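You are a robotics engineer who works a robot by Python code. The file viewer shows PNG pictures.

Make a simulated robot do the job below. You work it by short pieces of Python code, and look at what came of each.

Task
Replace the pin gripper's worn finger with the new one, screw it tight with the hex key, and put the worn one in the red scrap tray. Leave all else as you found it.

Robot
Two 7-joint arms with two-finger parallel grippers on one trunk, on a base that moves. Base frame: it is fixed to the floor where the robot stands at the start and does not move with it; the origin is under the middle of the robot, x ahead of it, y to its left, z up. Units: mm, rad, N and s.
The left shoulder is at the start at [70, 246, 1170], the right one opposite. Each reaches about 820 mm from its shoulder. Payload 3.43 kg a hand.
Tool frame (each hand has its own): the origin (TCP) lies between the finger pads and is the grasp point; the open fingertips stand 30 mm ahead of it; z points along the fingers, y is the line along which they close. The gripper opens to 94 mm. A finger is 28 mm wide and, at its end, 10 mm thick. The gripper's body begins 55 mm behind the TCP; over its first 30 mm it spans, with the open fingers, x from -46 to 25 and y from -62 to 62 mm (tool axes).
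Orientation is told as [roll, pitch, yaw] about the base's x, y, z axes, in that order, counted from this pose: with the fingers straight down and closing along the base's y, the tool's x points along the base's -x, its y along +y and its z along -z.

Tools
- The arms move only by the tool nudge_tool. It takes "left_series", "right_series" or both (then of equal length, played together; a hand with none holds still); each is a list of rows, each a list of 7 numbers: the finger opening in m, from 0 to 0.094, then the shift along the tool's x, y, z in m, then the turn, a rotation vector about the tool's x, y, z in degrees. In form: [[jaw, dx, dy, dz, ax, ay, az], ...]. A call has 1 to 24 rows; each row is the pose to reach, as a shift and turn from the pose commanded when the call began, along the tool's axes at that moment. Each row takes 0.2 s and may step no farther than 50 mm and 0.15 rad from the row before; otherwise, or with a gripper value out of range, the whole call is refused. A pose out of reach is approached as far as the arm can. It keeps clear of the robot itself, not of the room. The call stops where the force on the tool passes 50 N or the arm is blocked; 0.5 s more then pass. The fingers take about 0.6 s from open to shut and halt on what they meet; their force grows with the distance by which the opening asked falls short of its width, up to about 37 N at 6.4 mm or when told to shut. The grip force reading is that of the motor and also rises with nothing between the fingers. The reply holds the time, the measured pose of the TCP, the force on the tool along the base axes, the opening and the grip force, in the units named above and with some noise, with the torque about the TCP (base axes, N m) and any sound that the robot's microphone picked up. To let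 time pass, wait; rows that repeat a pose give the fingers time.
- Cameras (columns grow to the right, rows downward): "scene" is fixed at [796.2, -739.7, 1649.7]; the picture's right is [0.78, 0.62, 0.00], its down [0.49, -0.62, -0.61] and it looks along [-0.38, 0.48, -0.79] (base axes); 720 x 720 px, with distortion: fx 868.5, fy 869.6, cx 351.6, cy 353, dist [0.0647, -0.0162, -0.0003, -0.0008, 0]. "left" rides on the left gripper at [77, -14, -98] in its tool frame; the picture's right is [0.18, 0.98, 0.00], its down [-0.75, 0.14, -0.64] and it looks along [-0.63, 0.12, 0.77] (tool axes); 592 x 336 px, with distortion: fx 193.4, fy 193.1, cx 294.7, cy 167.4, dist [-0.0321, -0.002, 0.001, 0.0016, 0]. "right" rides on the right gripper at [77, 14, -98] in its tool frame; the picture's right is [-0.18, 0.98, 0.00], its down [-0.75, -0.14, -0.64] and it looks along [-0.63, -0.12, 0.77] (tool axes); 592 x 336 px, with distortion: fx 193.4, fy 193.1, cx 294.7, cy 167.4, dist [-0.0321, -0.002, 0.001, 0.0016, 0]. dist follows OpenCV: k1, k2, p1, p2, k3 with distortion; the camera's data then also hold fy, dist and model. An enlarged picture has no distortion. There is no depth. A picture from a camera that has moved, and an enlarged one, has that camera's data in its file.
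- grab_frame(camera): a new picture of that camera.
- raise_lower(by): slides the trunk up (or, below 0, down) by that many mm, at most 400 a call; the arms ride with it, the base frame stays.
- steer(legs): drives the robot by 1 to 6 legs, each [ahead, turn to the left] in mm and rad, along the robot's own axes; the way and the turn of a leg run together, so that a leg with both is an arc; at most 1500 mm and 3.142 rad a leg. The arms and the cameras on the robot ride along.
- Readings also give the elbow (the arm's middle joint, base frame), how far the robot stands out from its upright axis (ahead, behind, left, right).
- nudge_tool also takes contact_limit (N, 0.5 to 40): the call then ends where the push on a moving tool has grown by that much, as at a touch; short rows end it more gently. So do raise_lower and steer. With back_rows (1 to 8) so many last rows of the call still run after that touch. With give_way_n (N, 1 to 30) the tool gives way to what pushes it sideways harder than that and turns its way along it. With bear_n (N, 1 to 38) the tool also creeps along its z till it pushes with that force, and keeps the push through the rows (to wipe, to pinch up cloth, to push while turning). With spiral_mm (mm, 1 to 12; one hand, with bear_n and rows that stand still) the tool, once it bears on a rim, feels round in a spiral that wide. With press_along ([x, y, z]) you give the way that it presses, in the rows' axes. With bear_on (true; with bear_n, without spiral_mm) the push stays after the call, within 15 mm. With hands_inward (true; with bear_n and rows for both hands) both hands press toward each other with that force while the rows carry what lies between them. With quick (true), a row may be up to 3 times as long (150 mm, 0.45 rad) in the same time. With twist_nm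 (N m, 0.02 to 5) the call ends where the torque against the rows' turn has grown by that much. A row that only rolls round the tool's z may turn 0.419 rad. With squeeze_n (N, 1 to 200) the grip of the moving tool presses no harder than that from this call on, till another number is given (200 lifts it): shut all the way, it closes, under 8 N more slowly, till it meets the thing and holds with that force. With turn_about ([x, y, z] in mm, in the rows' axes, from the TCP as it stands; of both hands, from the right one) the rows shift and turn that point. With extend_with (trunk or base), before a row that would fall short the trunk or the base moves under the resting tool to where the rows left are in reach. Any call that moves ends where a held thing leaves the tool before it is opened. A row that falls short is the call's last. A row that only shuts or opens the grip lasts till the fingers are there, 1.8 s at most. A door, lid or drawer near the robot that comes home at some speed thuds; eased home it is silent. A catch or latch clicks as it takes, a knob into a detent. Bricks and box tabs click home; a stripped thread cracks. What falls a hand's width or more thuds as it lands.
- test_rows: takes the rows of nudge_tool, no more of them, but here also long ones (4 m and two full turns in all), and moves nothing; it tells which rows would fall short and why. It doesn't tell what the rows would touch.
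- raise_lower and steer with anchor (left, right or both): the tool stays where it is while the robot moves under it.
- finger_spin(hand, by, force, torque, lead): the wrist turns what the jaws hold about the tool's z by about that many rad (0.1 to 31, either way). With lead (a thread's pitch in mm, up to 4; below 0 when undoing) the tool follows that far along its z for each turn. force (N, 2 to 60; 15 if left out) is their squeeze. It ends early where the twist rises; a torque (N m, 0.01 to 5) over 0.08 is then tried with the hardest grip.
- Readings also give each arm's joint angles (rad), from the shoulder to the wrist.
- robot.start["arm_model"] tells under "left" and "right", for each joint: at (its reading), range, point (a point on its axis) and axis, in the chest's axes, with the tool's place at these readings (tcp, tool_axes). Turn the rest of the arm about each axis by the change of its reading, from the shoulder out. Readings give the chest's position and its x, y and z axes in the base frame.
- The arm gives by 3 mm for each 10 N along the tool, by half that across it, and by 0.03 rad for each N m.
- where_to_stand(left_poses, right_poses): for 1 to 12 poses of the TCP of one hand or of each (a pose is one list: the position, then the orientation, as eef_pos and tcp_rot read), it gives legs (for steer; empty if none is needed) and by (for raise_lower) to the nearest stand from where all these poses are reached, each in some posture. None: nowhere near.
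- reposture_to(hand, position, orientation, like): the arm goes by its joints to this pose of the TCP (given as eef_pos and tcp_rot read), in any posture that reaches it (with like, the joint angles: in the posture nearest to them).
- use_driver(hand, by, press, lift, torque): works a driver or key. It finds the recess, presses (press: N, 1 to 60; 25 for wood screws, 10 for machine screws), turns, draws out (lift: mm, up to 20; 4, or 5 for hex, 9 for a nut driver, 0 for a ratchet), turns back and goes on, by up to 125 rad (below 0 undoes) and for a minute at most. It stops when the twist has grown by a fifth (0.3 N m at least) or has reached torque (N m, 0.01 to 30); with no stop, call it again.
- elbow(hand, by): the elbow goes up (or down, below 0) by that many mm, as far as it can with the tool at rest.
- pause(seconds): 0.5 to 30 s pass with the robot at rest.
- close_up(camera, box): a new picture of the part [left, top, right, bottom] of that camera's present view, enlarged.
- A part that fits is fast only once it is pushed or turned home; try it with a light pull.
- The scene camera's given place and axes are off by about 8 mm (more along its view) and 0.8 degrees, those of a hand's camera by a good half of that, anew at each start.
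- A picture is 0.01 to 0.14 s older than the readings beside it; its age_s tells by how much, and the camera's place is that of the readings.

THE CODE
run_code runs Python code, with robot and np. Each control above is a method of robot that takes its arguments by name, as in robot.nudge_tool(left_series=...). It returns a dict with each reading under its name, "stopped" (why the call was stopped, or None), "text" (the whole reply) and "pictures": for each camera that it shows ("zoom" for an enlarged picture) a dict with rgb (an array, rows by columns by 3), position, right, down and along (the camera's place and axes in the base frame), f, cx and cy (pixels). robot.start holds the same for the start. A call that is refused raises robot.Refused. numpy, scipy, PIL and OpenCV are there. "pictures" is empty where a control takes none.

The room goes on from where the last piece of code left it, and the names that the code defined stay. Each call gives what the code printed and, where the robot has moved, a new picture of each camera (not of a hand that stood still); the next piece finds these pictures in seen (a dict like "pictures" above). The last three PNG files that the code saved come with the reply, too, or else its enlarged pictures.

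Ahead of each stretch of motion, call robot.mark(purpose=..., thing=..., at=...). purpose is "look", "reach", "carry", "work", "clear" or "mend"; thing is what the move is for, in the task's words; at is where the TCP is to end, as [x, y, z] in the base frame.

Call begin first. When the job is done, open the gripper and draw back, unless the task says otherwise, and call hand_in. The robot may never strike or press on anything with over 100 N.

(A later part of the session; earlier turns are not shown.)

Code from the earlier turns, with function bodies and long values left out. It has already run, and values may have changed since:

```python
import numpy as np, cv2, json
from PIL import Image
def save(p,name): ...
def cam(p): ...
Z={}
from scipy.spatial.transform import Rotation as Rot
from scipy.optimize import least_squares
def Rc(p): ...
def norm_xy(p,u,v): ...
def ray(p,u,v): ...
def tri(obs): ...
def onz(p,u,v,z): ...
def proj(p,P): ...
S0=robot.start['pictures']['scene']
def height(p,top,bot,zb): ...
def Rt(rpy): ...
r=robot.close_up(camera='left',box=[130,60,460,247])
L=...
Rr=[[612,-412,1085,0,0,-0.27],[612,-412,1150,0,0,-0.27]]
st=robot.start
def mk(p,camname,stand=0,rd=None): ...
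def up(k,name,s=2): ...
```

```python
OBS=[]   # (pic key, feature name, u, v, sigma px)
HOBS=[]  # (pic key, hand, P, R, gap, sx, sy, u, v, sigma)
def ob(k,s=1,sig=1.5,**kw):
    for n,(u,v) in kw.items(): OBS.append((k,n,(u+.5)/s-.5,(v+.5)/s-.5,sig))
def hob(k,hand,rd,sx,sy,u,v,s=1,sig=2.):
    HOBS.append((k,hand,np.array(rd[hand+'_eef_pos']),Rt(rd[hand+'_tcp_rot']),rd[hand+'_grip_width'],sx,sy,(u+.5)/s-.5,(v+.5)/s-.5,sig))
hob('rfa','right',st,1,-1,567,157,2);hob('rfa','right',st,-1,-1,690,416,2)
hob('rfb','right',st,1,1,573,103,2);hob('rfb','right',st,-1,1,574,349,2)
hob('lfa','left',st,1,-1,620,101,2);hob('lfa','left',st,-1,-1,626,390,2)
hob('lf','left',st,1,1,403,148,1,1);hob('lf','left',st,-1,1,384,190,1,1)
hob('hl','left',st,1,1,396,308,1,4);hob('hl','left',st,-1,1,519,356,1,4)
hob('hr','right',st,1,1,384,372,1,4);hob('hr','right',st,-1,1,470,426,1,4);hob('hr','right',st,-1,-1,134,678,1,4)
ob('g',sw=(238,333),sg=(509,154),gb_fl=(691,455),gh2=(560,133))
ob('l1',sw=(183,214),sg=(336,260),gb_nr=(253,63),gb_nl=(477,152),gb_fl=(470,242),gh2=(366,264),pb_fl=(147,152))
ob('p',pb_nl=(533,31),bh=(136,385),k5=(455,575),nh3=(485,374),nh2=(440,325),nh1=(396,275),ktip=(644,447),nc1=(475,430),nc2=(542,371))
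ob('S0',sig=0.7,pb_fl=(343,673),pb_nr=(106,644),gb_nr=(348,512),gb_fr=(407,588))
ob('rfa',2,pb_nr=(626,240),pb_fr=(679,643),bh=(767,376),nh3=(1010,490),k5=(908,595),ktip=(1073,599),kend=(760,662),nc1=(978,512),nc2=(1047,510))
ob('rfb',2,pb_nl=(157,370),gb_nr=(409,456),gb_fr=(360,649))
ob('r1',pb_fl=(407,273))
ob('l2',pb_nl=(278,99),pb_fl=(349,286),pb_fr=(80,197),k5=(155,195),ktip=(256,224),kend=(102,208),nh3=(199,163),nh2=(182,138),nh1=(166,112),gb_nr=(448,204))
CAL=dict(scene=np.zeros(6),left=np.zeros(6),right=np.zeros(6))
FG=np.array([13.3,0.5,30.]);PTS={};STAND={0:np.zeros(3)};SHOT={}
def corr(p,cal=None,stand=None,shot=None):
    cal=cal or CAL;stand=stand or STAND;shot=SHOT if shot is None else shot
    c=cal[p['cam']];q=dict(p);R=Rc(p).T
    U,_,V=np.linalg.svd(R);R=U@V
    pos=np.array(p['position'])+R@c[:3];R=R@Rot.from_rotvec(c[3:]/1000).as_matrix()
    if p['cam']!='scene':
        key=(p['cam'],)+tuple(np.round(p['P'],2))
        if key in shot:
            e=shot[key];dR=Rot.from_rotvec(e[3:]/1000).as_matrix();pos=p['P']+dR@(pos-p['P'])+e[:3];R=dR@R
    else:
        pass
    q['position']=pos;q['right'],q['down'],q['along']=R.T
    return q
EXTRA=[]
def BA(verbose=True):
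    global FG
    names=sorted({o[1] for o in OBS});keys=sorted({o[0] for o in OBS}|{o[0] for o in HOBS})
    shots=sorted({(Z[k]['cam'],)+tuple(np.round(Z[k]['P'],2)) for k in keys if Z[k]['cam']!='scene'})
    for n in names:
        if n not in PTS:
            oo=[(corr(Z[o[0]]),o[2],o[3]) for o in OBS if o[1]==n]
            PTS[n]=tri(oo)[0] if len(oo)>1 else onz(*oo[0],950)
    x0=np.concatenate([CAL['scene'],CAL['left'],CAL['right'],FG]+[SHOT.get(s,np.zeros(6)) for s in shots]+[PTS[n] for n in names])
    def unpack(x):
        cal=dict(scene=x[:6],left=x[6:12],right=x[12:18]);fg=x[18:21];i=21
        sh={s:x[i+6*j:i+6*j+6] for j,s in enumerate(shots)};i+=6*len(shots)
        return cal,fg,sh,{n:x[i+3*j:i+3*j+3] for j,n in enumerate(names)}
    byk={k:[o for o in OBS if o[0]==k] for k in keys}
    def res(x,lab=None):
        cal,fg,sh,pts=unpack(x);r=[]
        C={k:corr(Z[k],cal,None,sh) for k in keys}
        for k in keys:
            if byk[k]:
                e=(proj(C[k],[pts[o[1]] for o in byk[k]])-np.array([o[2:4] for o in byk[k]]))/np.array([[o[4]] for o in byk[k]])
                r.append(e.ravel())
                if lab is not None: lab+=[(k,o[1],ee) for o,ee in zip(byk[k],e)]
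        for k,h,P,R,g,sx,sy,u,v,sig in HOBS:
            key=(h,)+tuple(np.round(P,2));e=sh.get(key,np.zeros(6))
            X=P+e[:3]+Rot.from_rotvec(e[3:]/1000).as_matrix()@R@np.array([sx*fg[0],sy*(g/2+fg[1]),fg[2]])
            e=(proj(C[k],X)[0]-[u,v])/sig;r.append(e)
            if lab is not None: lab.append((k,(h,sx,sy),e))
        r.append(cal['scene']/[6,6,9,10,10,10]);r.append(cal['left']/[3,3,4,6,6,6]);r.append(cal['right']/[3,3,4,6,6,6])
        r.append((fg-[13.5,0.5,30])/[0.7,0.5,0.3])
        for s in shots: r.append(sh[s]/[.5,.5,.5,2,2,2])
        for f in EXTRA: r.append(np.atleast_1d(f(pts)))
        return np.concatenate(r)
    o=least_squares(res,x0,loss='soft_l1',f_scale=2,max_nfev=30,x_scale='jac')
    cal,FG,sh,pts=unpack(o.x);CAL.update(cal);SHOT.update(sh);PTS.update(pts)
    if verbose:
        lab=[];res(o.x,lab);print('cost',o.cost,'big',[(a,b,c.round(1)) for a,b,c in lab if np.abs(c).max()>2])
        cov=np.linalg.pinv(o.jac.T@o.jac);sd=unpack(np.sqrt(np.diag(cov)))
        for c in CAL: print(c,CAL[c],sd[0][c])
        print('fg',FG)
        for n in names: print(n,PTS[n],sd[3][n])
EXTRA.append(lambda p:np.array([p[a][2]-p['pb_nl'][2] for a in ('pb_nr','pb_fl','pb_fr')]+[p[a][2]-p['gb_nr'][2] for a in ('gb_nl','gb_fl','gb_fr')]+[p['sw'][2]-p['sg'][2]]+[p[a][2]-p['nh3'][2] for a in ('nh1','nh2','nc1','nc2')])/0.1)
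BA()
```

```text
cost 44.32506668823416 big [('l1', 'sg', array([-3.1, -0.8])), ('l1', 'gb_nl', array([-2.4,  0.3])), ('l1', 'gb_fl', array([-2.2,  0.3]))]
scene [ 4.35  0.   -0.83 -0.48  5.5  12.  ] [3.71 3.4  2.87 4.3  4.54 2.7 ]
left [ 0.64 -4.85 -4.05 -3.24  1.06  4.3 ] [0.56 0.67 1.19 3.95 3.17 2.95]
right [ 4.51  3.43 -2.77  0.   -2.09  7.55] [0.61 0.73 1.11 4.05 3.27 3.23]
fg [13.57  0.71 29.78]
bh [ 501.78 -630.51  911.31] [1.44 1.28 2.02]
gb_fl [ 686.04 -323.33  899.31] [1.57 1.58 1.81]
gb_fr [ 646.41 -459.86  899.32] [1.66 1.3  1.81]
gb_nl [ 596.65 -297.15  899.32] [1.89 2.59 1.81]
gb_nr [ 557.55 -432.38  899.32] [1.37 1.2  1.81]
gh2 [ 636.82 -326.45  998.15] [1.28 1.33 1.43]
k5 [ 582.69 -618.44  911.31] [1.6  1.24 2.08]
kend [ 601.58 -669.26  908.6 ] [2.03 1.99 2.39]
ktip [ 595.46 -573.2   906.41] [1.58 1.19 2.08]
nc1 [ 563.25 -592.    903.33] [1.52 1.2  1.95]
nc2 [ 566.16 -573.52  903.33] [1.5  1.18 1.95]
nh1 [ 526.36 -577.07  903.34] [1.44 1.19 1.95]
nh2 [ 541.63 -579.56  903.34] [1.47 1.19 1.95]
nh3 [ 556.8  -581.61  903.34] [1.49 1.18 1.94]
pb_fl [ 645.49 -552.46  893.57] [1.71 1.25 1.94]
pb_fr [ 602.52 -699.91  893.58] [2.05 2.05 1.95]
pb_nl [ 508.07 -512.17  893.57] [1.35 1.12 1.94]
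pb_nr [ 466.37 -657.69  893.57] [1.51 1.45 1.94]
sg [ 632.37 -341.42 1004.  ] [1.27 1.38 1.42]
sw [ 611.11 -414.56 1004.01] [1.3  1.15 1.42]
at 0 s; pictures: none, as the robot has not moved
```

```python
AM=robot.start['arm_model']
def rodr(a,t):
    K=np.array([[0,-a[2],a[1]],[a[2],0,-a[0]],[-a[1],a[0],0]]);return np.eye(3)+np.sin(t)*K+(1-np.cos(t))*K@K
for h in AM:
    m=AM[h];m['A']=np.array(m['axis'],float);m['A']/=np.linalg.norm(m['A'],axis=1)[:,None];m['Pt']=np.array(m['point'],float);m['lim']=np.array(m['range']);m['q0']=np.array(m['at'])
def FK(h,q):
    m=AM[h];R=np.eye(3);t=np.zeros(3);pts=[];ax=[]
    for i in range(7):
        pts.append(R@m['Pt'][i]+t);ax.append(R@m['A'][i])
        Ri=rodr(m['A'][i],q[i]-m['q0'][i]);t=R@(m['Pt'][i]-Ri@m['Pt'][i])+t;R=R@Ri
    return R@np.array(m['tcp'])+t,R@np.array(m['tool_axes']).T,np.array(pts),np.array(ax)
def IK(h,P,R,q,it=60,ns=0.05):
    m=AM[h];q=np.array(q,float);lo,hi=m['lim'].T;mid=(lo+hi)/2;rng=(hi-lo)/2
    for k in range(it):
        p,r,pts,ax=FK(h,q)
        e=np.r_[(P-p)/300,Rot.from_matrix(R@r.T).as_rotvec()]
        J=np.r_[np.cross(ax,p-pts).T/300,ax.T]
        Ji=J.T@np.linalg.inv(J@J.T+1e-3*np.eye(6));dq=Ji@e
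        if k<it-8:
            u=(q-mid)/rng;dq+=(np.eye(7)-Ji@J)@(-ns*u**5*4)
        elif np.linalg.norm(e)<1e-3: break
        s=np.abs(dq).max()
        if s>0.3:dq*=0.3/s
        q=np.clip(q+dq,lo,hi)
    return q,np.linalg.norm(e)
def Rz(a): return Rot.from_euler('z',a).as_matrix()
def toChest(stand,P,R):
    x,y,hd,z=stand;M=Rz(hd);return M.T@(np.array(P,float)-[x,y,z]),M.T@R
def follow(h,stand,way,q,P0=None,R0=None,show=True):
    p,r,_,_=FK(h,q);out=[]
    for name,P,R in way:
        P,R=toChest(stand,P,R);rv=Rot.from_matrix(R@r.T).as_rotvec();n=int(max(np.linalg.norm(P-p)/60,np.linalg.norm(rv)/0.25,1))+1;worst=0
        for i in range(1,n+1):
            q,e=IK(h,p+(P-p)*i/n,Rot.from_rotvec(rv*i/n).as_matrix()@r,q,it=16);worst=max(worst,e)
        p,r=P,R;mg=np.minimum(q-AM[h]['lim'][:,0],AM[h]['lim'][:,1]-q)
        if show: print(f'  {name:10s}',q,'err %.3f %.3f'%(e,worst),'margin %.2f j%d'%(mg.min(),mg.argmin()+1),'elbow',FK(h,q)[2][3].round(0))
        out.append((e,mg.min()))
    return q,out
A0=np.radians(74.0)  # bench direction
def Dn(yaw): return Rt([0,0,yaw])
y0=A0-np.pi/2
for stand in [(230,-400,-0.28,1170),(200,-400,-0.28,1120),(200,-330,-0.6,1120),(160,-430,-0.28,1120)]:
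    print(stand)
    wayL=[('above key',[586,-608,1030],Dn(y0+np.pi/2)),('key',[586,-608,933],Dn(y0+np.pi/2)),('screw',[611,-415,1029],Dn(y0+np.pi/2)),('block',[502,-630,942],Dn(y0+np.pi/2)),('tray',[680,-160,950],Dn(y0+np.pi/2)),('new',[520,-576,935],Dn(3.0)),('key2',[586,-608,933],Dn(y0+3*np.pi/2))]
    follow('left',stand,wayL,AM['left']['q0'])
    wayR=[('screw',[611,-415,1083],Dn(y0))]
    follow('right',stand,wayR,AM['right']['q0'])
```

```text
(230, -400, -0.28, 1170)
  above key  [ 1.94  0.03  1.37  1.58  1.45  1.66 -0.59] err 0.000 0.000 margin 0.43 j2 elbow [342. 225. 100.]
  key        [ 1.76  0.    1.27  1.58  1.32  1.51 -0.49] err 0.000 0.000 margin 0.40 j2 elbow [356. 218.  46.]
  screw      [ 2.07  0.7   1.25  2.19  1.4   1.64 -0.67] err 0.000 0.000 margin 0.33 j4 elbow [285. 411. 106.]
  block      [ 1.77 -0.14  1.33  1.64  1.3   1.54 -0.29] err 0.000 0.000 margin 0.26 j2 elbow [348. 178.  49.]
  tray       [ 2.14  1.63  0.91  2.28  0.9   1.85 -1.49] err 0.000 0.000 margin 0.23 j4 elbow [ 84. 537. -12.]
  new        [1.7  0.07 1.35 1.85 1.16 1.6  1.42] err 0.000 0.000 margin 0.47 j2 elbow [359. 237.  30.]
  key2       [1.53 0.05 1.48 1.58 0.98 1.78 2.56] err 0.000 0.000 margin 0.44 j7 elbow [360. 230. -14.]
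  screw      [ 2.32  0.02  1.21  1.67 -0.38 -1.48  1.81] err 0.000 0.650 margin 0.42 j2 elbow [ 289. -223.  190.]
(200, -400, -0.28, 1120)
  above key  [ 2.03  0.04  1.38  1.47  1.5   1.76 -0.75] err 0.000 0.000 margin 0.44 j2 elbow [333. 228. 123.]
  key        [ 1.85  0.03  1.3   1.52  1.4   1.59 -0.62] err 0.000 0.000 margin 0.43 j2 elbow [351. 226.  73.]
  screw      [ 2.15  0.7   1.28  2.06  1.46  1.76 -0.84] err 0.000 0.000 margin 0.45 j4 elbow [276. 410. 124.]
  block      [ 1.88 -0.09  1.37  1.6   1.4   1.6  -0.42] err 0.000 0.000 margin 0.31 j2 elbow [344. 191.  80.]
  tray       [ 2.19  1.54  1.01  2.17  0.97  1.96 -1.59] err 0.000 0.000 margin 0.34 j4 elbow [107. 535.   7.]
  new        [1.82 0.11 1.39 1.8  1.3  1.63 1.3 ] err 0.000 0.000 margin 0.51 j2 elbow [353. 249.  67.]
  key2       [1.74 0.05 1.42 1.52 1.22 1.72 2.49] err 0.000 0.000 margin 0.45 j2 elbow [357. 232.  43.]
  screw      [ 2.34 -0.02  1.23  1.48 -0.25 -1.65  1.77] err 0.000 0.621 margin 0.38 j2 elbow [ 284. -213.  195.]
(200, -330, -0.6, 1120)
  above key  [ 2.05  0.25  1.3   1.54  1.5   1.75 -0.59] err 0.000 0.000 margin 0.65 j2 elbow [329. 290. 125.]
  key        [ 1.88  0.24  1.23  1.59  1.41  1.57 -0.46] err 0.000 0.000 margin 0.65 j2 elbow [347. 289.  78.]
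  screw      [ 2.22  0.92  1.21  2.18  1.41  1.81 -0.64] err 0.000 0.000 margin 0.33 j4 elbow [233. 460. 111.]
  block      [ 1.88  0.09  1.3   1.61  1.41  1.59 -0.28] err 0.000 0.000 margin 0.49 j2 elbow [349. 244.  82.]
  tray       [ 1.91  1.98  1.36  2.4   0.8   2.16 -1.57] err 0.000 0.000 margin 0.11 j4 elbow [-11. 524. -35.]
  new        [1.81 0.3  1.36 1.83 1.26 1.65 1.45] err 0.000 0.000 margin 0.68 j4 elbow [348. 304.  62.]
  key2       [1.73 0.28 1.41 1.59 1.18 1.74 2.64] err 0.000 0.000 margin 0.36 j7 elbow [353. 299.  39.]
  screw      [ 2.24 -0.2   1.34  1.26 -0.28 -1.77  1.57] err 0.000 0.676 margin 0.20 j2 elbow [ 292. -160.  168.]
(160, -430, -0.28, 1120)
  above key  [ 2.03  0.14  1.34  1.48  1.5   1.76 -0.85] err 0.000 0.000 margin 0.54 j2 elbow [333. 257. 124.]
  key        [ 1.86  0.13  1.26  1.54  1.41  1.58 -0.72] err 0.000 0.000 margin 0.53 j2 elbow [351. 256.  75.]
  screw      [ 2.17  0.78  1.21  2.    1.43  1.78 -0.99] err 0.000 0.000 margin 0.51 j4 elbow [262. 429. 120.]
  block      [ 1.89  0.04  1.33  1.66  1.41  1.58 -0.49] err 0.000 0.000 margin 0.44 j2 elbow [348. 228.  84.]
  tray       [ 2.18  1.5   1.    2.    0.99  1.94 -1.71] err 0.000 0.000 margin 0.51 j4 elbow [116. 534.  13.]
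  new        [1.83 0.24 1.36 1.84 1.29 1.63 1.2 ] err 0.000 0.000 margin 0.64 j2 elbow [350. 287.  68.]
  key2       [1.76 0.16 1.37 1.54 1.26 1.69 2.4 ] err 0.000 0.000 margin 0.56 j2 elbow [356. 263.  50.]
  screw      [ 2.26 -0.18  1.23  1.2  -0.23 -1.75  1.75] err 0.000 0.573 margin 0.22 j2 elbow [ 293. -167.  170.]
at 0 s; pictures: none, as the robot has not moved
```

```python
Rr0=corr(mk(st['pictures']['right'],'right'));Sc=corr(Z['S0'])
print('table edge',onz(Sc,0,601,885),onz(Sc,668,203,885),'end',onz(Rr0,52,88,885),onz(Rr0,150,235,885))
print('wall floor right',onz(Rr0,40,110,0),onz(Rr0,5,50,0),onz(Rr0,135,228,0))
print('legs',onz(Rr0,212,48,0),onz(Rr0,397,68,0),onz(Rr0,416,69,0))
print('back',onz(Sc,298,225,0),onz(Sc,122,350,0),onz(Sc,0,410,0))
u=np.array([np.cos(A0),np.sin(A0),0]);nrm=np.array([np.sin(A0),-np.cos(A0),0]);ez=np.array([0,0,1.])
def hand_over(C,phi,yawL):
    # C: left TCP. key tip direction t
    T=rodr(nrm,-phi)
    RL=T@Dn(yawL);t=T@u
    K=C+RL[:,2]*24
    zR=t;xR=-nrm;RR=np.c_[xR,np.cross(zR,xR),zR]
    return RL,K-t*48,RR
for stand in [(130,-420,-0.28,1170),(150,-380,-0.45,1170)]:
  for phi in (0.8,1.1):
    print(stand,phi)
    C=np.array([560,-530,1090.]);RL,PR,RR=hand_over(C,phi,y0+np.pi/2)
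    wayL=[('above key',[586,-608,1030],Dn(y0+np.pi/2)),('key',[586,-608,933],Dn(y0+np.pi/2)),('ho',C,RL),('screw',[611,-415,1029],Dn(y0+np.pi/2)),('block',[502,-630,942],Dn(y0+np.pi/2)),('tray',[680,-160,950],Dn(y0+np.pi/2)),('new',[520,-576,935],Dn(3.0))]
    follow('left',stand,wayL,AM['left']['q0'])
    wayR=[('pre',PR-RR[:,2]*80,RR),('ho',PR,RR),('screw',[611,-415,1083],Dn(y0)),('away',[520,-800,1150],Dn(y0))]
    follow('right',stand,wayR,AM['right']['q0'])
```

```text
table edge [ 357.79 -686.94  885.  ] [609.46 164.73 885.  ] end [  264.35 -1002.18   885.  ] [  819.32 -1167.09   885.  ]
wall floor right [  393.12 -2422.64     0.  ] [  -10.57 -2296.37     0.  ] [ 1879.08 -2774.14     0.  ]
legs [ 330.1  -968.41    0.  ] [650.92 102.05   0.  ] [677.74 220.68   0.  ]
back [-364.07  528.6    -0.  ] [-424.96  -57.38    0.  ] [-514.97 -343.28    0.  ]
(130, -420, -0.28, 1170) 0.8
  above key  [ 1.92  0.09  1.29  1.38  1.45  1.69 -0.88] err 0.000 0.000 margin 0.50 j2 elbow [346. 245.  92.]
  key        [ 1.74  0.08  1.23  1.38  1.36  1.53 -0.78] err 0.000 0.000 margin 0.48 j2 elbow [358. 241.  40.]
  ho         [ 1.66  0.84  1.63  2.    1.74  1.09 -0.81] err 0.000 0.000 margin 0.52 j4 elbow [284. 443.  20.]
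  screw      [ 2.03  0.73  1.2   1.92  1.36  1.69 -0.99] err 0.000 0.000 margin 0.60 j4 elbow [284. 420.  94.]
  block      [ 1.77  0.01  1.28  1.54  1.33  1.54 -0.55] err 0.000 0.000 margin 0.41 j2 elbow [356. 220.  48.]
  tray       [ 2.11  1.37  0.89  1.88  1.12  1.67 -1.61] err 0.000 0.000 margin 0.64 j4 elbow [149. 525.  26.]
  new        [1.73 0.21 1.3  1.71 1.23 1.56 1.15] err 0.000 0.000 margin 0.61 j2 elbow [357. 278.  37.]
  pre        [ 2.97 -0.01  0.05  1.97  1.25 -1.36  0.01] err 0.030 0.128 margin 0.00 j1 elbow [ 149. -243.  280.]
  ho         [ 2.81  0.17  0.31  2.    0.96 -0.94 -0.02] err 0.000 0.000 margin 0.16 j1 elbow [ 191. -285.  262.]
  screw      [ 2.31 -0.3   0.94  1.14 -0.07 -1.54  1.48] err 0.001 0.001 margin 0.10 j2 elbow [ 280. -137.  170.]
  away       [ 2.41  0.91  1.01  1.76 -0.41 -1.99  1.38] err 0.000 0.000 margin 0.56 j1 elbow [ 213. -459.  137.]
(130, -420, -0.28, 1170) 1.1
  above key  [ 1.92  0.09  1.29  1.38  1.45  1.69 -0.88] err 0.000 0.000 margin 0.50 j2 elbow [346. 245.  92.]
  key        [ 1.74  0.08  1.23  1.38  1.36  1.53 -0.78] err 0.000 0.000 margin 0.48 j2 elbow [358. 241.  40.]
  ho         [ 1.42  0.94  1.75  2.04  1.96  0.85 -0.99] err 0.000 0.000 margin 0.47 j4 elbow [262. 464. -23.]
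  screw      [ 2.02  0.73  1.2   1.92  1.35  1.7  -0.99] err 0.000 0.000 margin 0.60 j4 elbow [284. 420.  93.]
  block      [ 1.76  0.01  1.28  1.54  1.33  1.54 -0.55] err 0.000 0.000 margin 0.41 j2 elbow [356. 220.  47.]
  tray       [ 2.11  1.37  0.89  1.88  1.12  1.67 -1.61] err 0.000 0.000 margin 0.64 j4 elbow [149. 525.  26.]
  new        [1.73 0.21 1.3  1.71 1.23 1.56 1.15] err 0.000 0.000 margin 0.61 j2 elbow [357. 278.  37.]
  pre        [ 2.97  0.16  0.38  1.82  0.61 -1.26  0.57] err 0.004 0.327 margin 0.00 j1 elbow [ 147. -282.  279.]
  ho         [ 2.72  0.31  0.61  1.9   0.18 -0.97  0.74] err 0.000 0.000 margin 0.25 j1 elbow [ 207. -318.  247.]
  screw      [ 2.26 -0.27  1.02  1.14 -0.16 -1.58  1.55] err 0.000 0.000 margin 0.14 j2 elbow [ 291. -146.  161.]
  away       [ 2.4   0.91  1.03  1.76 -0.42 -2.    1.39] err 0.000 0.000 margin 0.57 j1 elbow [ 214. -460.  135.]
(150, -380, -0.45, 1170) 0.8
  above key  [ 1.95  0.22  1.27  1.49  1.46  1.67 -0.72] err 0.000 0.000 margin 0.62 j2 elbow [342. 281.  98.]
  key        [ 1.77  0.2   1.2   1.49  1.37  1.5  -0.61] err 0.000 0.000 margin 0.60 j2 elbow [355. 276.  48.]
  ho         [ 1.73  0.99  1.56  2.15  1.68  1.   -0.58] err 0.000 0.000 margin 0.37 j4 elbow [251. 472.  30.]
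  screw      [ 2.07  0.88  1.18  2.07  1.32  1.72 -0.82] err 0.000 0.000 margin 0.44 j4 elbow [255. 453.  87.]
  block      [ 1.78  0.09  1.27  1.6   1.33  1.53 -0.4 ] err 0.000 0.000 margin 0.49 j2 elbow [356. 244.  51.]
  tray       [ 2.08  1.71  1.    2.11  0.88  1.89 -1.59] err 0.000 0.000 margin 0.41 j4 elbow [ 64. 537. -22.]
  new        [1.72 0.3  1.3  1.79 1.2  1.57 1.3 ] err 0.000 0.000 margin 0.70 j2 elbow [353. 304.  36.]
  pre        [ 2.85  0.12  0.23  1.83  1.04 -1.34  0.08] err 0.000 0.099 margin 0.11 j1 elbow [ 180. -274.  268.]
  ho         [ 2.67  0.23  0.47  1.88  0.76 -0.99  0.09] err 0.000 0.000 margin 0.30 j1 elbow [ 223. -298.  242.]
  screw      [ 2.29 -0.34  1.05  1.13 -0.13 -1.57  1.44] err 0.001 0.001 margin 0.06 j2 elbow [ 279. -125.  162.]
  away       [ 2.33  0.73  1.05  1.6  -0.41 -1.94  1.19] err 0.000 0.000 margin 0.64 j1 elbow [ 249. -420.  149.]
(150, -380, -0.45, 1170) 1.1
  above key  [ 1.95  0.22  1.27  1.49  1.46  1.67 -0.72] err 0.000 0.000 margin 0.62 j2 elbow [342. 281.  98.]
  key        [ 1.77  0.2   1.2   1.49  1.37  1.5  -0.61] err 0.000 0.000 margin 0.60 j2 elbow [355. 276.  48.]
  ho         [ 1.51  1.11  1.65  2.2   1.9   0.68 -0.76] err 0.000 0.000 margin 0.31 j4 elbow [225. 493.  -6.]
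  screw      [ 2.06  0.89  1.19  2.07  1.31  1.73 -0.82] err 0.000 0.000 margin 0.44 j4 elbow [256. 453.  86.]
  block      [ 1.77  0.09  1.27  1.6   1.33  1.53 -0.4 ] err 0.000 0.000 margin 0.49 j2 elbow [357. 245.  50.]
  tray       [ 2.08  1.71  1.01  2.11  0.88  1.89 -1.59] err 0.000 0.000 margin 0.41 j4 elbow [ 64. 537. -22.]
  new        [1.72 0.3  1.3  1.79 1.2  1.57 1.3 ] err 0.000 0.000 margin 0.70 j2 elbow [353. 304.  36.]
  pre        [ 2.83  0.2   0.53  1.71  0.51 -1.32  0.59] err 0.001 0.279 margin 0.14 j1 elbow [ 182. -290.  265.]
  ho         [ 2.59  0.3   0.74  1.8   0.12 -1.07  0.74] err 0.000 0.000 margin 0.37 j1 elbow [ 236. -313.  230.]
  screw      [ 2.23 -0.32  1.11  1.13 -0.21 -1.61  1.5 ] err 0.000 0.000 margin 0.09 j2 elbow [ 288. -131.  154.]
  away       [ 2.32  0.73  1.06  1.6  -0.41 -1.94  1.19] err 0.000 0.000 margin 0.65 j1 elbow [ 250. -421.  147.]
at 0 s; pictures: none, as the robot has not moved
```

```python
robot.mark(purpose='reach',thing='hex key',at=[640,-573,1160])
r=robot.steer(legs=[[0,-1.107],[425,0],[0,0.827]])
print(r['text']);RD=r
```

```text
time_s: 7.7
left_eef_pos: [642.5, -566.2, 1160.5]
left_tcp_rot: [0.0, 0.0, -0.267]
left_force: [0.2, 0.2, -0.2]
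left_torque: [0.04, 0.01, -0.03]
left_grip_width: 93.9
left_grip_force: 0.2
left_joint angles: [2.196, 0.023, 1.276, 1.21, 1.634, 1.908, -2.665]
left_elbow: [548.8, -244.6, 1331.6]
right_eef_pos: [379.8, -935.1, 1187.4]
right_tcp_rot: [0.0, 0.0, -0.268]
right_force: [-0.5, -0.3, -0.6]
right_torque: [0.01, -0.04, 0.0]
right_grip_width: 93.9
right_grip_force: 0.1
right_joint angles: [2.96, -0.176, -0.909, 1.911, 0.702, -1.503, -0.541]
right_elbow: [267.0, -626.0, 1453.8]
trunk travel left (down, up): [-750.0, 90.0]
robot x, y, heading: [191.7, -380.8, -0.266]
stands out: [542.0, 272.0, 309.0, 549.0]
chest position: [189.8, -380.3, 1170.0]
chest axes: [[0.9644, -0.2646, 0.0001], [0.2646, 0.9644, 0.0009], [-0.0003, -0.0008, 1.0]]
at 8 s; pictures: scene, right, left
```

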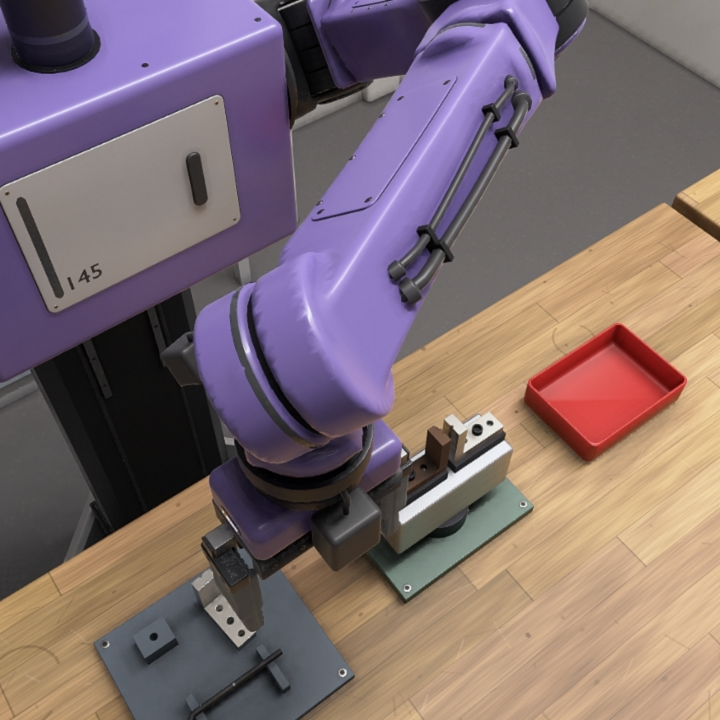

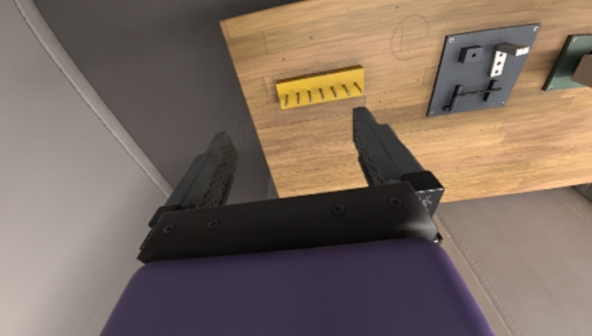

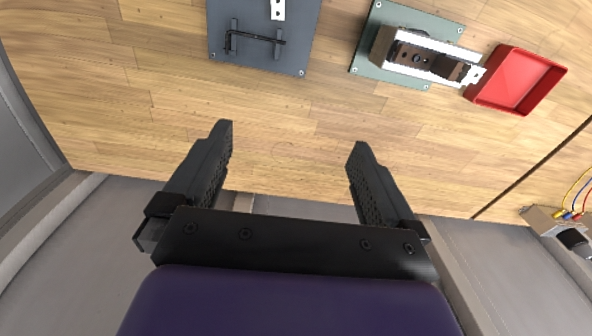

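```python
def zoom(k,c,box,name=None,s=None,marks=None):
    Z[k]=mk(robot.close_up(camera=c,box=[int(b) for b in box])['pictures']['zoom'],c,rd=RD)
    if name: show(k,name,s,marks)
def show(k,name,s=None,marks=None):
    s=s or (1 if Z[k]['cam']=='scene' else 2)
    im=Image.fromarray(Z[k]['rgb']);im=np.array(im.resize((im.width*s,im.height*s),Image.LANCZOS))
    if marks is not None:
        for X in marks:
            u,v=(proj(corr(Z[k]),X)[0]+.5)*s-.5
            cv2.drawMarker(im,(int(round(u)),int(round(v))),(0,255,0),cv2.MARKER_CROSS,9,1)
    Image.fromarray(im).save(name)
def pred(k,s=None,names=None):
    s=s or (1 if Z[k]['cam']=='scene' else 2);H,W=Z[k]['rgb'].shape[:2];o={}
    for n in names or PTS:
        u,v=(proj(corr(Z[k]),PTS[n])[0]+.5)*s-.5
        if 0<u<W*s and 0<v<H*s:o[n]=(int(round(u)),int(round(v)))
    print(k,o)
zoom('l3','left',[190,0,330,82],'a.png');zoom('l4','left',[345,0,505,95],'b.png');zoom('r4','right',[415,20,592,120],'c.png')
for k in ('l3','l4','r4'):pred(k)
```

```text
l3 {'k5': (576, 293), 'kend': (358, 426), 'ktip': (812, 344), 'nc1': (697, 151), 'nc2': (794, 160), 'nh3': (746, 102), 'pb_fl': (926, 584), 'pb_fr': (240, 433)}
l4 {'gb_fl': (575, 603), 'gb_fr': (123, 499), 'gb_nl': (821, 214), 'gb_nr': (292, 62), 'gh2': (913, 505), 'sg': (869, 495), 'sw': (525, 408)}
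r4 {'bh': (361, 284), 'gb_fr': (823, 447), 'gb_nr': (1052, 136), 'k5': (371, 495), 'kend': (210, 595), 'ktip': (500, 466), 'nc1': (448, 404), 'nc2': (509, 387), 'nh1': (522, 274), 'nh2': (503, 325), 'nh3': (486, 372), 'pb_fl': (508, 550), 'pb_fr': (104, 614), 'pb_nl': (761, 99), 'pb_nr': (238, 206)}
at 8 s; pictures: a.png, b.png, c.png
```

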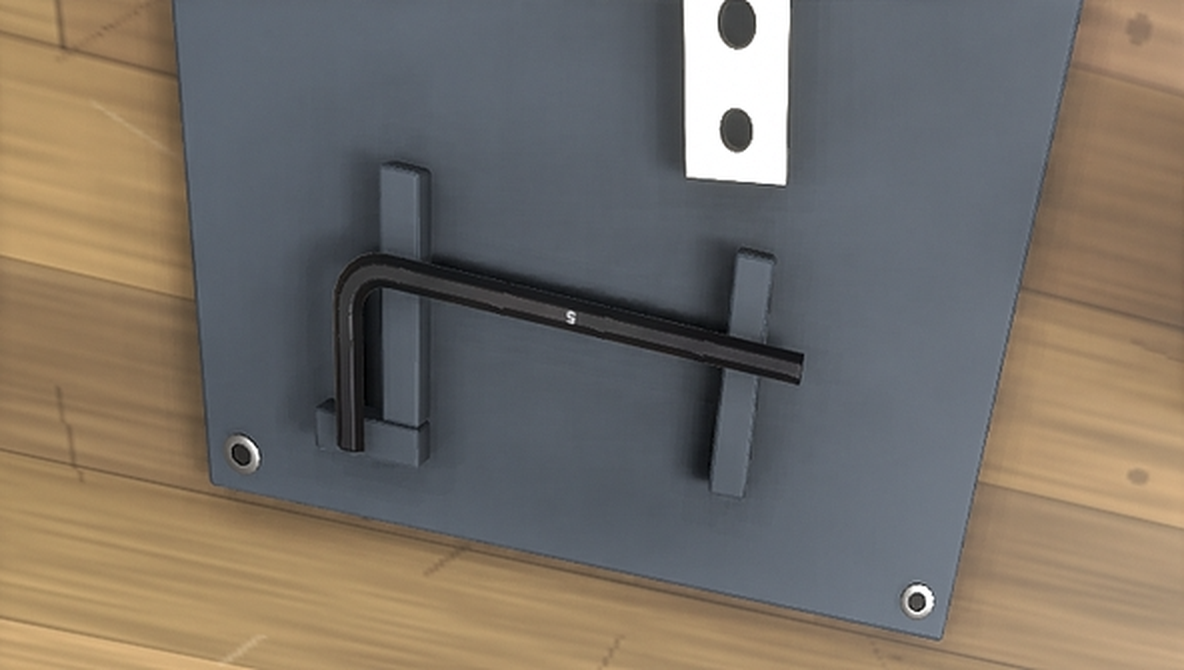

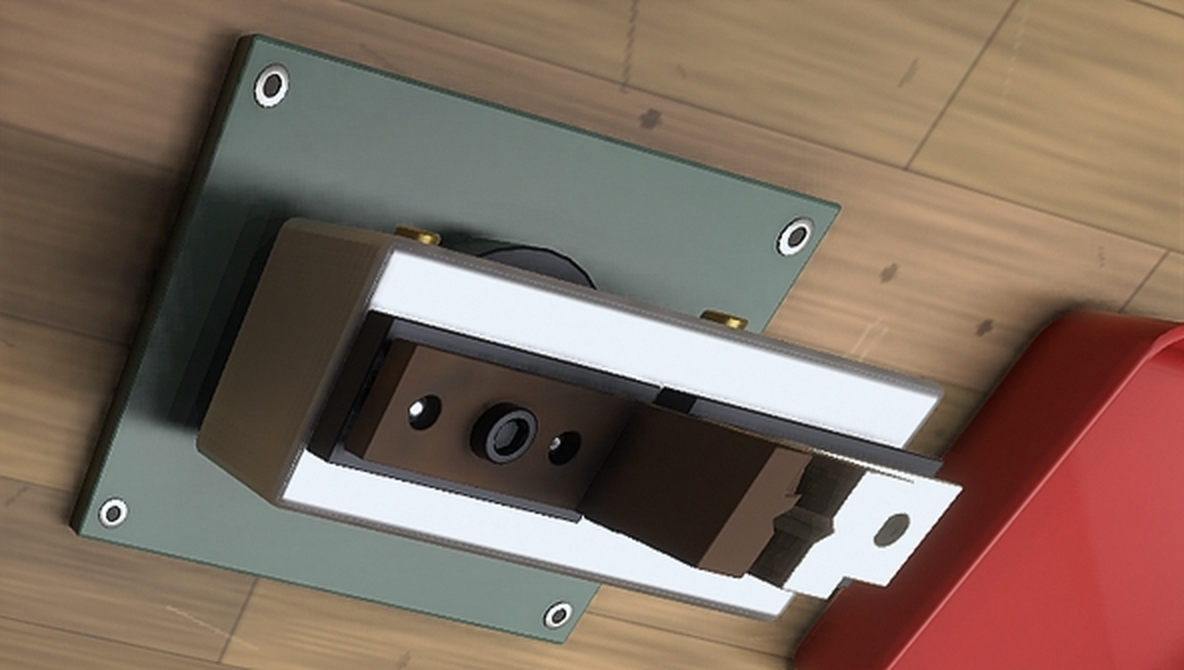

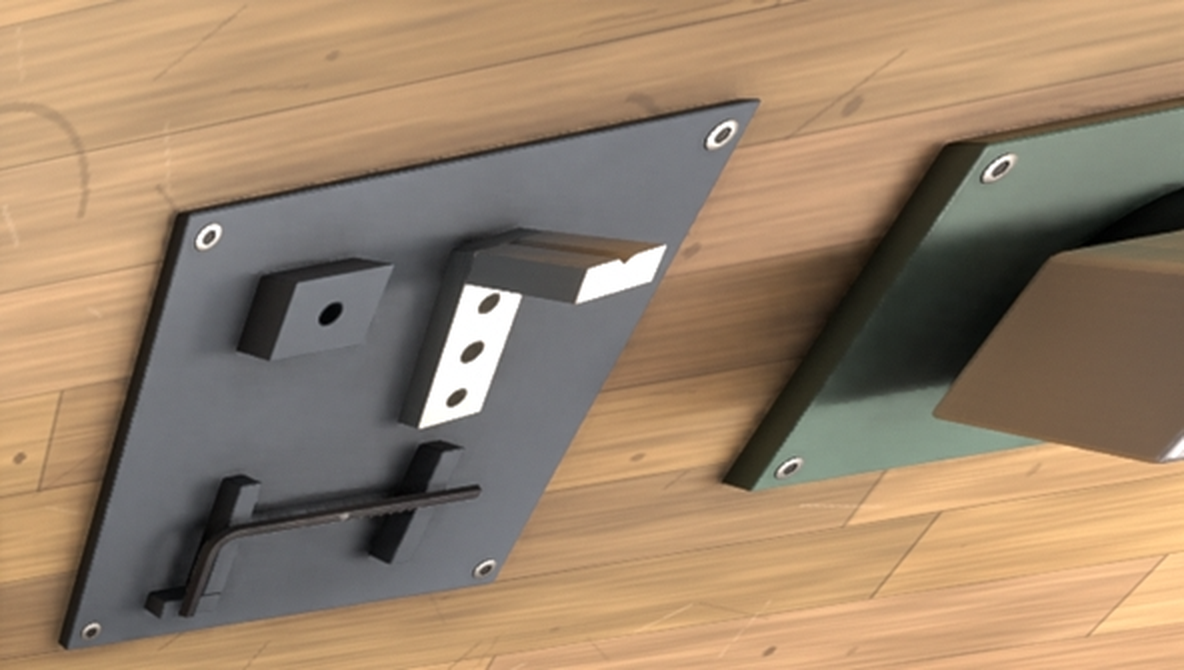

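```python
ob('l3',2,k5=(571,317),ktip=(801,369),kend=(350,450),nc1=(686,177),nc2=(786,185),nh3=(736,130),nh2=(737,22),pb_fl=(917,600),pb_fr=(242,454))
ob('l4',2,gb_nr=(271,85),gb_nl=(795,236),gb_fr=(113,513),gb_fl=(557,614),sw=(511,435),gh2=(892,529),wh1=(424,412),wh2=(565,447),wc1=(362,459),wc2=(414,344),wt1=(699,568),wt2=(776,447))
ob('r4',2,pb_nr=(208,236),pb_nl=(721,134),pb_fl=(484,569),pb_fr=(91,631),gb_nr=(998,167),gb_fr=(789,467),bh=(330,313),nh1=(489,302),nh2=(472,351),nh3=(456,398),nc1=(419,427),nc2=(480,411),k5=(343,516),ktip=(479,491),kend=(187,614),nt1=(576,303),nt2=(652,284))
ob('s3',sig=2,wh1=(152,516),wh2=(320,404),wc1=(149,597),wc2=(67,494),wt1=(436,277),wt2=(345,179),sw=(237,438),sg=(644,169))
ob('p',nt1=(311,207),nt2=(382,149))
ob('rfa',2,nt1=(940,469),nt2=(1018,465))
Z['hl2']=mk(robot.close_up(camera='scene',box=[190,440,430,680])['pictures']['zoom'],'scene');show('hl2','a.png')
EXTRA.append(lambda p:np.array([p[a][2]-p['wh1'][2] for a in ('wh2','wc1','wc2','gh2')]+[p['wt1'][2]-p['wt2'][2],p['nt1'][2]-p['nt2'][2]])/0.1)
BA();print(SHOT)
```

```text
cost 32.693973142357414 big [('l2', 'ktip', array([-2.1,  0.7]))]
scene [ 12.14  -6.14  -8.99 -11.21  -0.14   5.75] [3.06 2.54 1.15 3.11 3.84 1.8 ]
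left [-0.47 -5.51 -3.95 -6.03  8.96  3.41] [0.42 0.54 0.85 3.24 2.17 1.85]
right [ 4.31  3.93 -3.02  4.18 -0.26  2.98] [0.42 0.53 0.9  2.74 2.08 2.  ]
fg [13.62  0.78 30.04]
bh [ 506.31 -633.03  905.22] [0.8  0.68 1.24]
gb_fl [ 691.44 -319.27  891.69] [0.88 0.85 1.07]
gb_fr [ 652.11 -458.06  891.68] [0.89 0.76 1.07]
gb_nl [ 601.07 -293.64  891.69] [0.96 1.02 1.07]
gb_nr [ 561.64 -432.17  891.69] [0.8  0.69 1.07]
gh2 [ 641.43 -323.79  995.42] [0.63 0.74 0.99]
k5 [ 588.33 -619.91  904.67] [0.78 0.67 1.22]
kend [ 608.25 -671.96  901.53] [0.91 0.82 1.36]
ktip [ 601.29 -573.99  900.93] [0.78 0.67 1.29]
nc1 [ 568.42 -593.4   896.96] [0.78 0.66 1.1 ]
nc2 [ 571.27 -574.45  896.96] [0.77 0.66 1.1 ]
nh1 [ 531.06 -578.42  896.96] [0.79 0.67 1.1 ]
nh2 [ 546.53 -580.79  896.97] [0.76 0.65 1.1 ]
nh3 [ 561.98 -582.85  896.97] [0.76 0.65 1.1 ]
nt1 [ 520.73 -586.81  937.21] [0.73 0.64 1.05]
nt2 [ 523.73 -567.75  937.21] [0.73 0.64 1.05]
pb_fl [ 651.53 -552.56  887.47] [0.87 0.73 1.11]
pb_fr [ 608.95 -701.11  887.49] [0.95 0.86 1.11]
pb_nl [ 512.33 -512.94  887.48] [0.8  0.67 1.11]
pb_nr [ 470.6  -661.05  887.47] [0.88 0.75 1.11]
sg [ 636.76 -338.34 1000.4 ] [0.62 0.74 0.99]
sw [ 615.71 -412.5  1000.42] [0.6  0.64 0.99]
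wc1 [ 619.29 -438.37  995.41] [0.62 0.65 0.99]
wc2 [ 600.3  -432.61  995.41] [0.61 0.64 0.99]
wh1 [ 611.98 -427.83  995.42] [0.61 0.65 0.99]
wh2 [ 620.38 -398.02  995.41] [0.61 0.68 0.99]
wt1 [ 632.6  -391.71 1035.59] [0.59 0.81 1.22]
wt2 [ 613.57 -386.61 1035.59] [0.57 0.8  1.22]
{('left', np.float64(486.1), np.float64(-60.8), np.float64(1160.6)): array([ 0.06, -0.08,  0.01, -0.15, -0.08, -0.17]), ('right', np.float64(330.4), np.float64(-484.9), np.float64(1188.6)): array([ 0.  , -0.45,  0.16, -0.9 , -0.49, -1.3 ]), ('left', np.float64(642.5), np.float64(-566.2), np.float64(1160.5)): array([ 0.14,  0.38, -0.25,  1.02, -0.96,  0.49]), ('right', np.float64(379.8), np.float64(-935.1), np.float64(1187.4)): array([-0.25,  0.09,  0.03,  1.28,  0.96,  0.9 ])}
at 8 s; pictures: a.png
```

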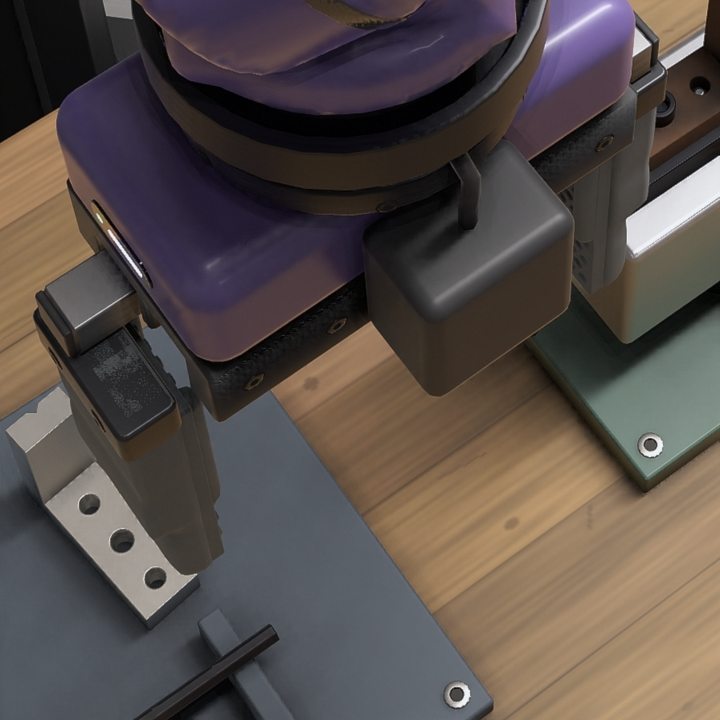

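```python
from scipy.ndimage import gaussian_filter1d
def pose(h,r=None):
    r=r or RD;return np.array(r[h+'_eef_pos'],float),Rt(r[h+'_tcp_rot'])
JAW=dict(left=94.,right=94.)
def dense(h,way,start=None,smooth=0.6):
    P0,R0=start or pose(h);W=[(P0,R0,JAW[h])]+[(np.array(P,float),R,j) for P,R,j in way]
    out=[];
    for (Pa,Ra,ja),(Pb,Rb,jb) in zip(W[:-1],W[1:]):
        rv=Rot.from_matrix(Ra.T@Rb).as_rotvec();L=max(np.linalg.norm(Pb-Pa)/48,np.linalg.norm(rv)/0.144,0.3)
        n=max(int(L*40),2)
        for i in range(n):
            t=i/n;q=Rot.from_matrix(R0.T@Ra@Rot.from_rotvec(rv*t).as_matrix()).as_quat()
            if out and np.dot(q,out[-1][4:])<0:q=-q
            out.append(np.r_[ja+(jb-ja)*t,R0.T@(Pa+(Pb-Pa)*t-P0),q])
    q=Rot.from_matrix(R0.T@W[-1][1]).as_quat()
    if np.dot(q,out[-1][4:])<0:q=-q
    out.append(np.r_[W[-1][2],R0.T@(W[-1][0]-P0),q]);D=np.array(out)
    if len(way)>1 and smooth:
        m=min(int(smooth*40*3),len(D)-1);E=np.r_[2*D[0]-D[m:0:-1],D,2*D[-1]-D[-2:-m-2:-1]]
        D=gaussian_filter1d(E,m/3,axis=0,truncate=3)[m:m+len(D)]
    return D
def sample(D,n,e=0.2):
    t=np.arange(1,n+1)/n
    if e>0:
        v=1/(1-e);s=np.where(t<e,v*t*t/(2*e),np.where(t>1-e,1-v*(1-t)**2/(2*e),v*(t-e/2)))
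    else:s=t
    X=np.array([np.interp(s*(len(D)-1),np.arange(len(D)),D[:,k]) for k in range(8)]).T
    return [[float(np.clip(x[0]/1000,0,0.094))]+list(map(float,x[1:4]/1000))+list(map(float,np.degrees(Rot.from_quat(x[4:]).as_rotvec()))) for x in X]
def plan(left=None,right=None,n=None,e=0.2,smooth=0.6):
    Ds={h:dense(h,w,smooth=smooth) for h,w in (('left',left),('right',right)) if w}
    need=max(len(D) for D in Ds.values())/40
    if n is None:n=int(np.ceil(need/(1-e)))+1
    n=max(n,int(np.ceil(need/(1-e)))+1) if need>1 else n
    if n>24:
        n=24;e=min(e,1-need/23.5);assert e>=0,need
    return {h+'_series':sample(D,n,e) for h,D in Ds.items()}
def brief(r):
    for h in ('left','right'):
        print(h,r[h+'_eef_pos'],r[h+'_tcp_rot'],'F',r[h+'_force'],'T',r[h+'_torque'],'w',r[h+'_grip_width'],r[h+'_grip_force'],'q',r[h+'_joint angles'])
    known=('time_s','left_','right_','trunk','robot x','stands','chest')
    print('t',r['time_s'],'chest',r['chest position'],'stopped:',r['stopped'],[l for l in r['text'].split('\n') if not l.startswith(known)])
def run(rows,quiet=False,**kw):
    global RD
    r=robot.nudge_tool(**rows,**kw);RD=r
    for h in ('left','right'):
        if h+'_series' in rows:JAW[h]=rows[h+'_series'][-1][0]*1000
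    if not quiet:brief(r)
    return r
def go(left=None,right=None,n=None,e=0.2,smooth=0.6,**kw): return run(plan(left,right,n,e,smooth),**kw)
def test(left=None,right=None,n=None): print(robot.test_rows(**plan(left,right,n))['text'])
kd=PTS['ktip']-PTS['k5'];print('key dir',np.degrees(np.arctan2(kd[1],kd[0])))
c3=corr(Z['l3'])
def o2(p,u,v,z): return onz(p,(u+.5)/2-.5,(v+.5)/2-.5,z)
kk=np.array([o2(c3,*q,902) for q in [(801,369),(420,277),(350,330),(350,450)]]);print(kk)
ku=kk[0]-kk[1];ku/=np.linalg.norm(ku);print('dir',np.degrees(np.arctan2(ku[1],ku[0])),'len',(kk[0]-kk[2])@ku,(kk[0]-kk[3])@ku,'short',np.linalg.norm(np.cross(kk[3]-kk[0],ku)))
print('rests from tip',[float((kk[0]-o2(c3,*q,899.5))@ku) for q in [(770,300),(731,295),(430,230),(381,225)]])
yk=np.arctan2(ku[1],ku[0]);KG=kk[0]-ku*35
test(left=[(KG+[0,0,24+50],Dn(yk),30)])
u=ku.copy();nrm=np.array([u[1],-u[0],0])
HC=np.array([575,-520,1080.]);HRL,HPR,HRR=hand_over(HC,0.9,yk)
print(HPR)
test(right=[(HPR-HRR[:,2]*120,HRR,40)])
```

```text
key dir 74.23778226319415
[[ 601.17 -574.44  902.  ]
 [ 579.65 -648.97  902.  ]
 [ 587.21 -665.66  902.  ]
 [ 608.12 -672.23  902.  ]]
dir 73.89061294850286 len 91.50985547346855 92.02103938846327 short 33.80873621305815
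rests from tip [8.261302073695454, 16.176775117082123, 76.2338003642929, 85.73727052864899]
every row is in reach
[ 561.5  -566.73 1102.68]
right hand would fall short: row 4, 5, 6, 7, 8, 9, 10 (row 4: the arm would meet the robot's body; short by 15.0 mm and 0.035 rad; another posture of the arm reaches the last pose; with extend_with the robot looks for a place from which the rows are in reach)
at 8 s; pictures: scene
```

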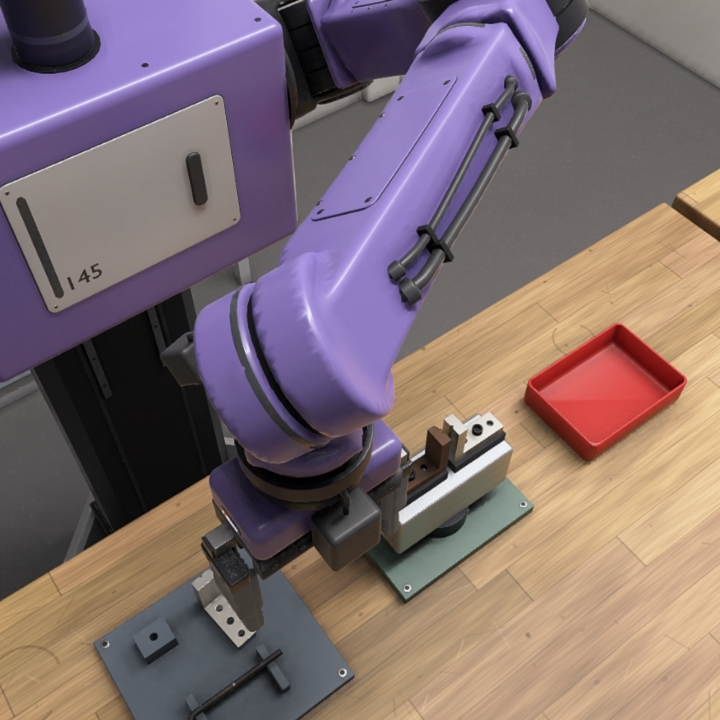

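```python
KEY0=dict(tip=kk[0].copy(),u=ku.copy())
KG=kk[0]-ku*33
robot.mark(purpose='reach',thing='hex key',at=list(map(float,KG+[0,0,23])))
go(left=[(KG+[0,0,23+45],Dn(yk),26)])
zoom('l5','left',[150,0,450,170],'a.png');pred('l5')
```

```text
left [591.5, -605.5, 969.6] [0.002, -0.001, 1.288] F [-0.1, -0.2, 0.0] T [0.01, -0.02, -0.04] w 25.6 0.0 q [1.876, -0.079, 1.215, 1.372, 1.518, 1.52, -0.691]
right [379.5, -934.6, 1188.2] [0.0, 0.0, -0.268] F [-0.1, -0.6, 0.5] T [0.02, -0.01, 0.0] w 93.9 0.1 q [2.96, -0.176, -0.909, 1.911, 0.702, -1.503, -0.539]
t 11.4 chest [190.4, -378.0, 1170.2] stopped: None ["left joints allow a turn about the tool's z of: [2.269, -3.665]"]
l5 {'bh': (940, 348), 'k5': (572, 440), 'kend': (444, 188), 'ktip': (542, 595), 'nc1': (655, 516), 'nc2': (647, 576), 'nh1': (791, 552), 'nh2': (735, 550), 'nh3': (679, 548), 'pb_fl': (395, 638), 'pb_nr': (1111, 165), 'nt1': (884, 611)}
at 11 s; pictures: scene, left, a.png
```

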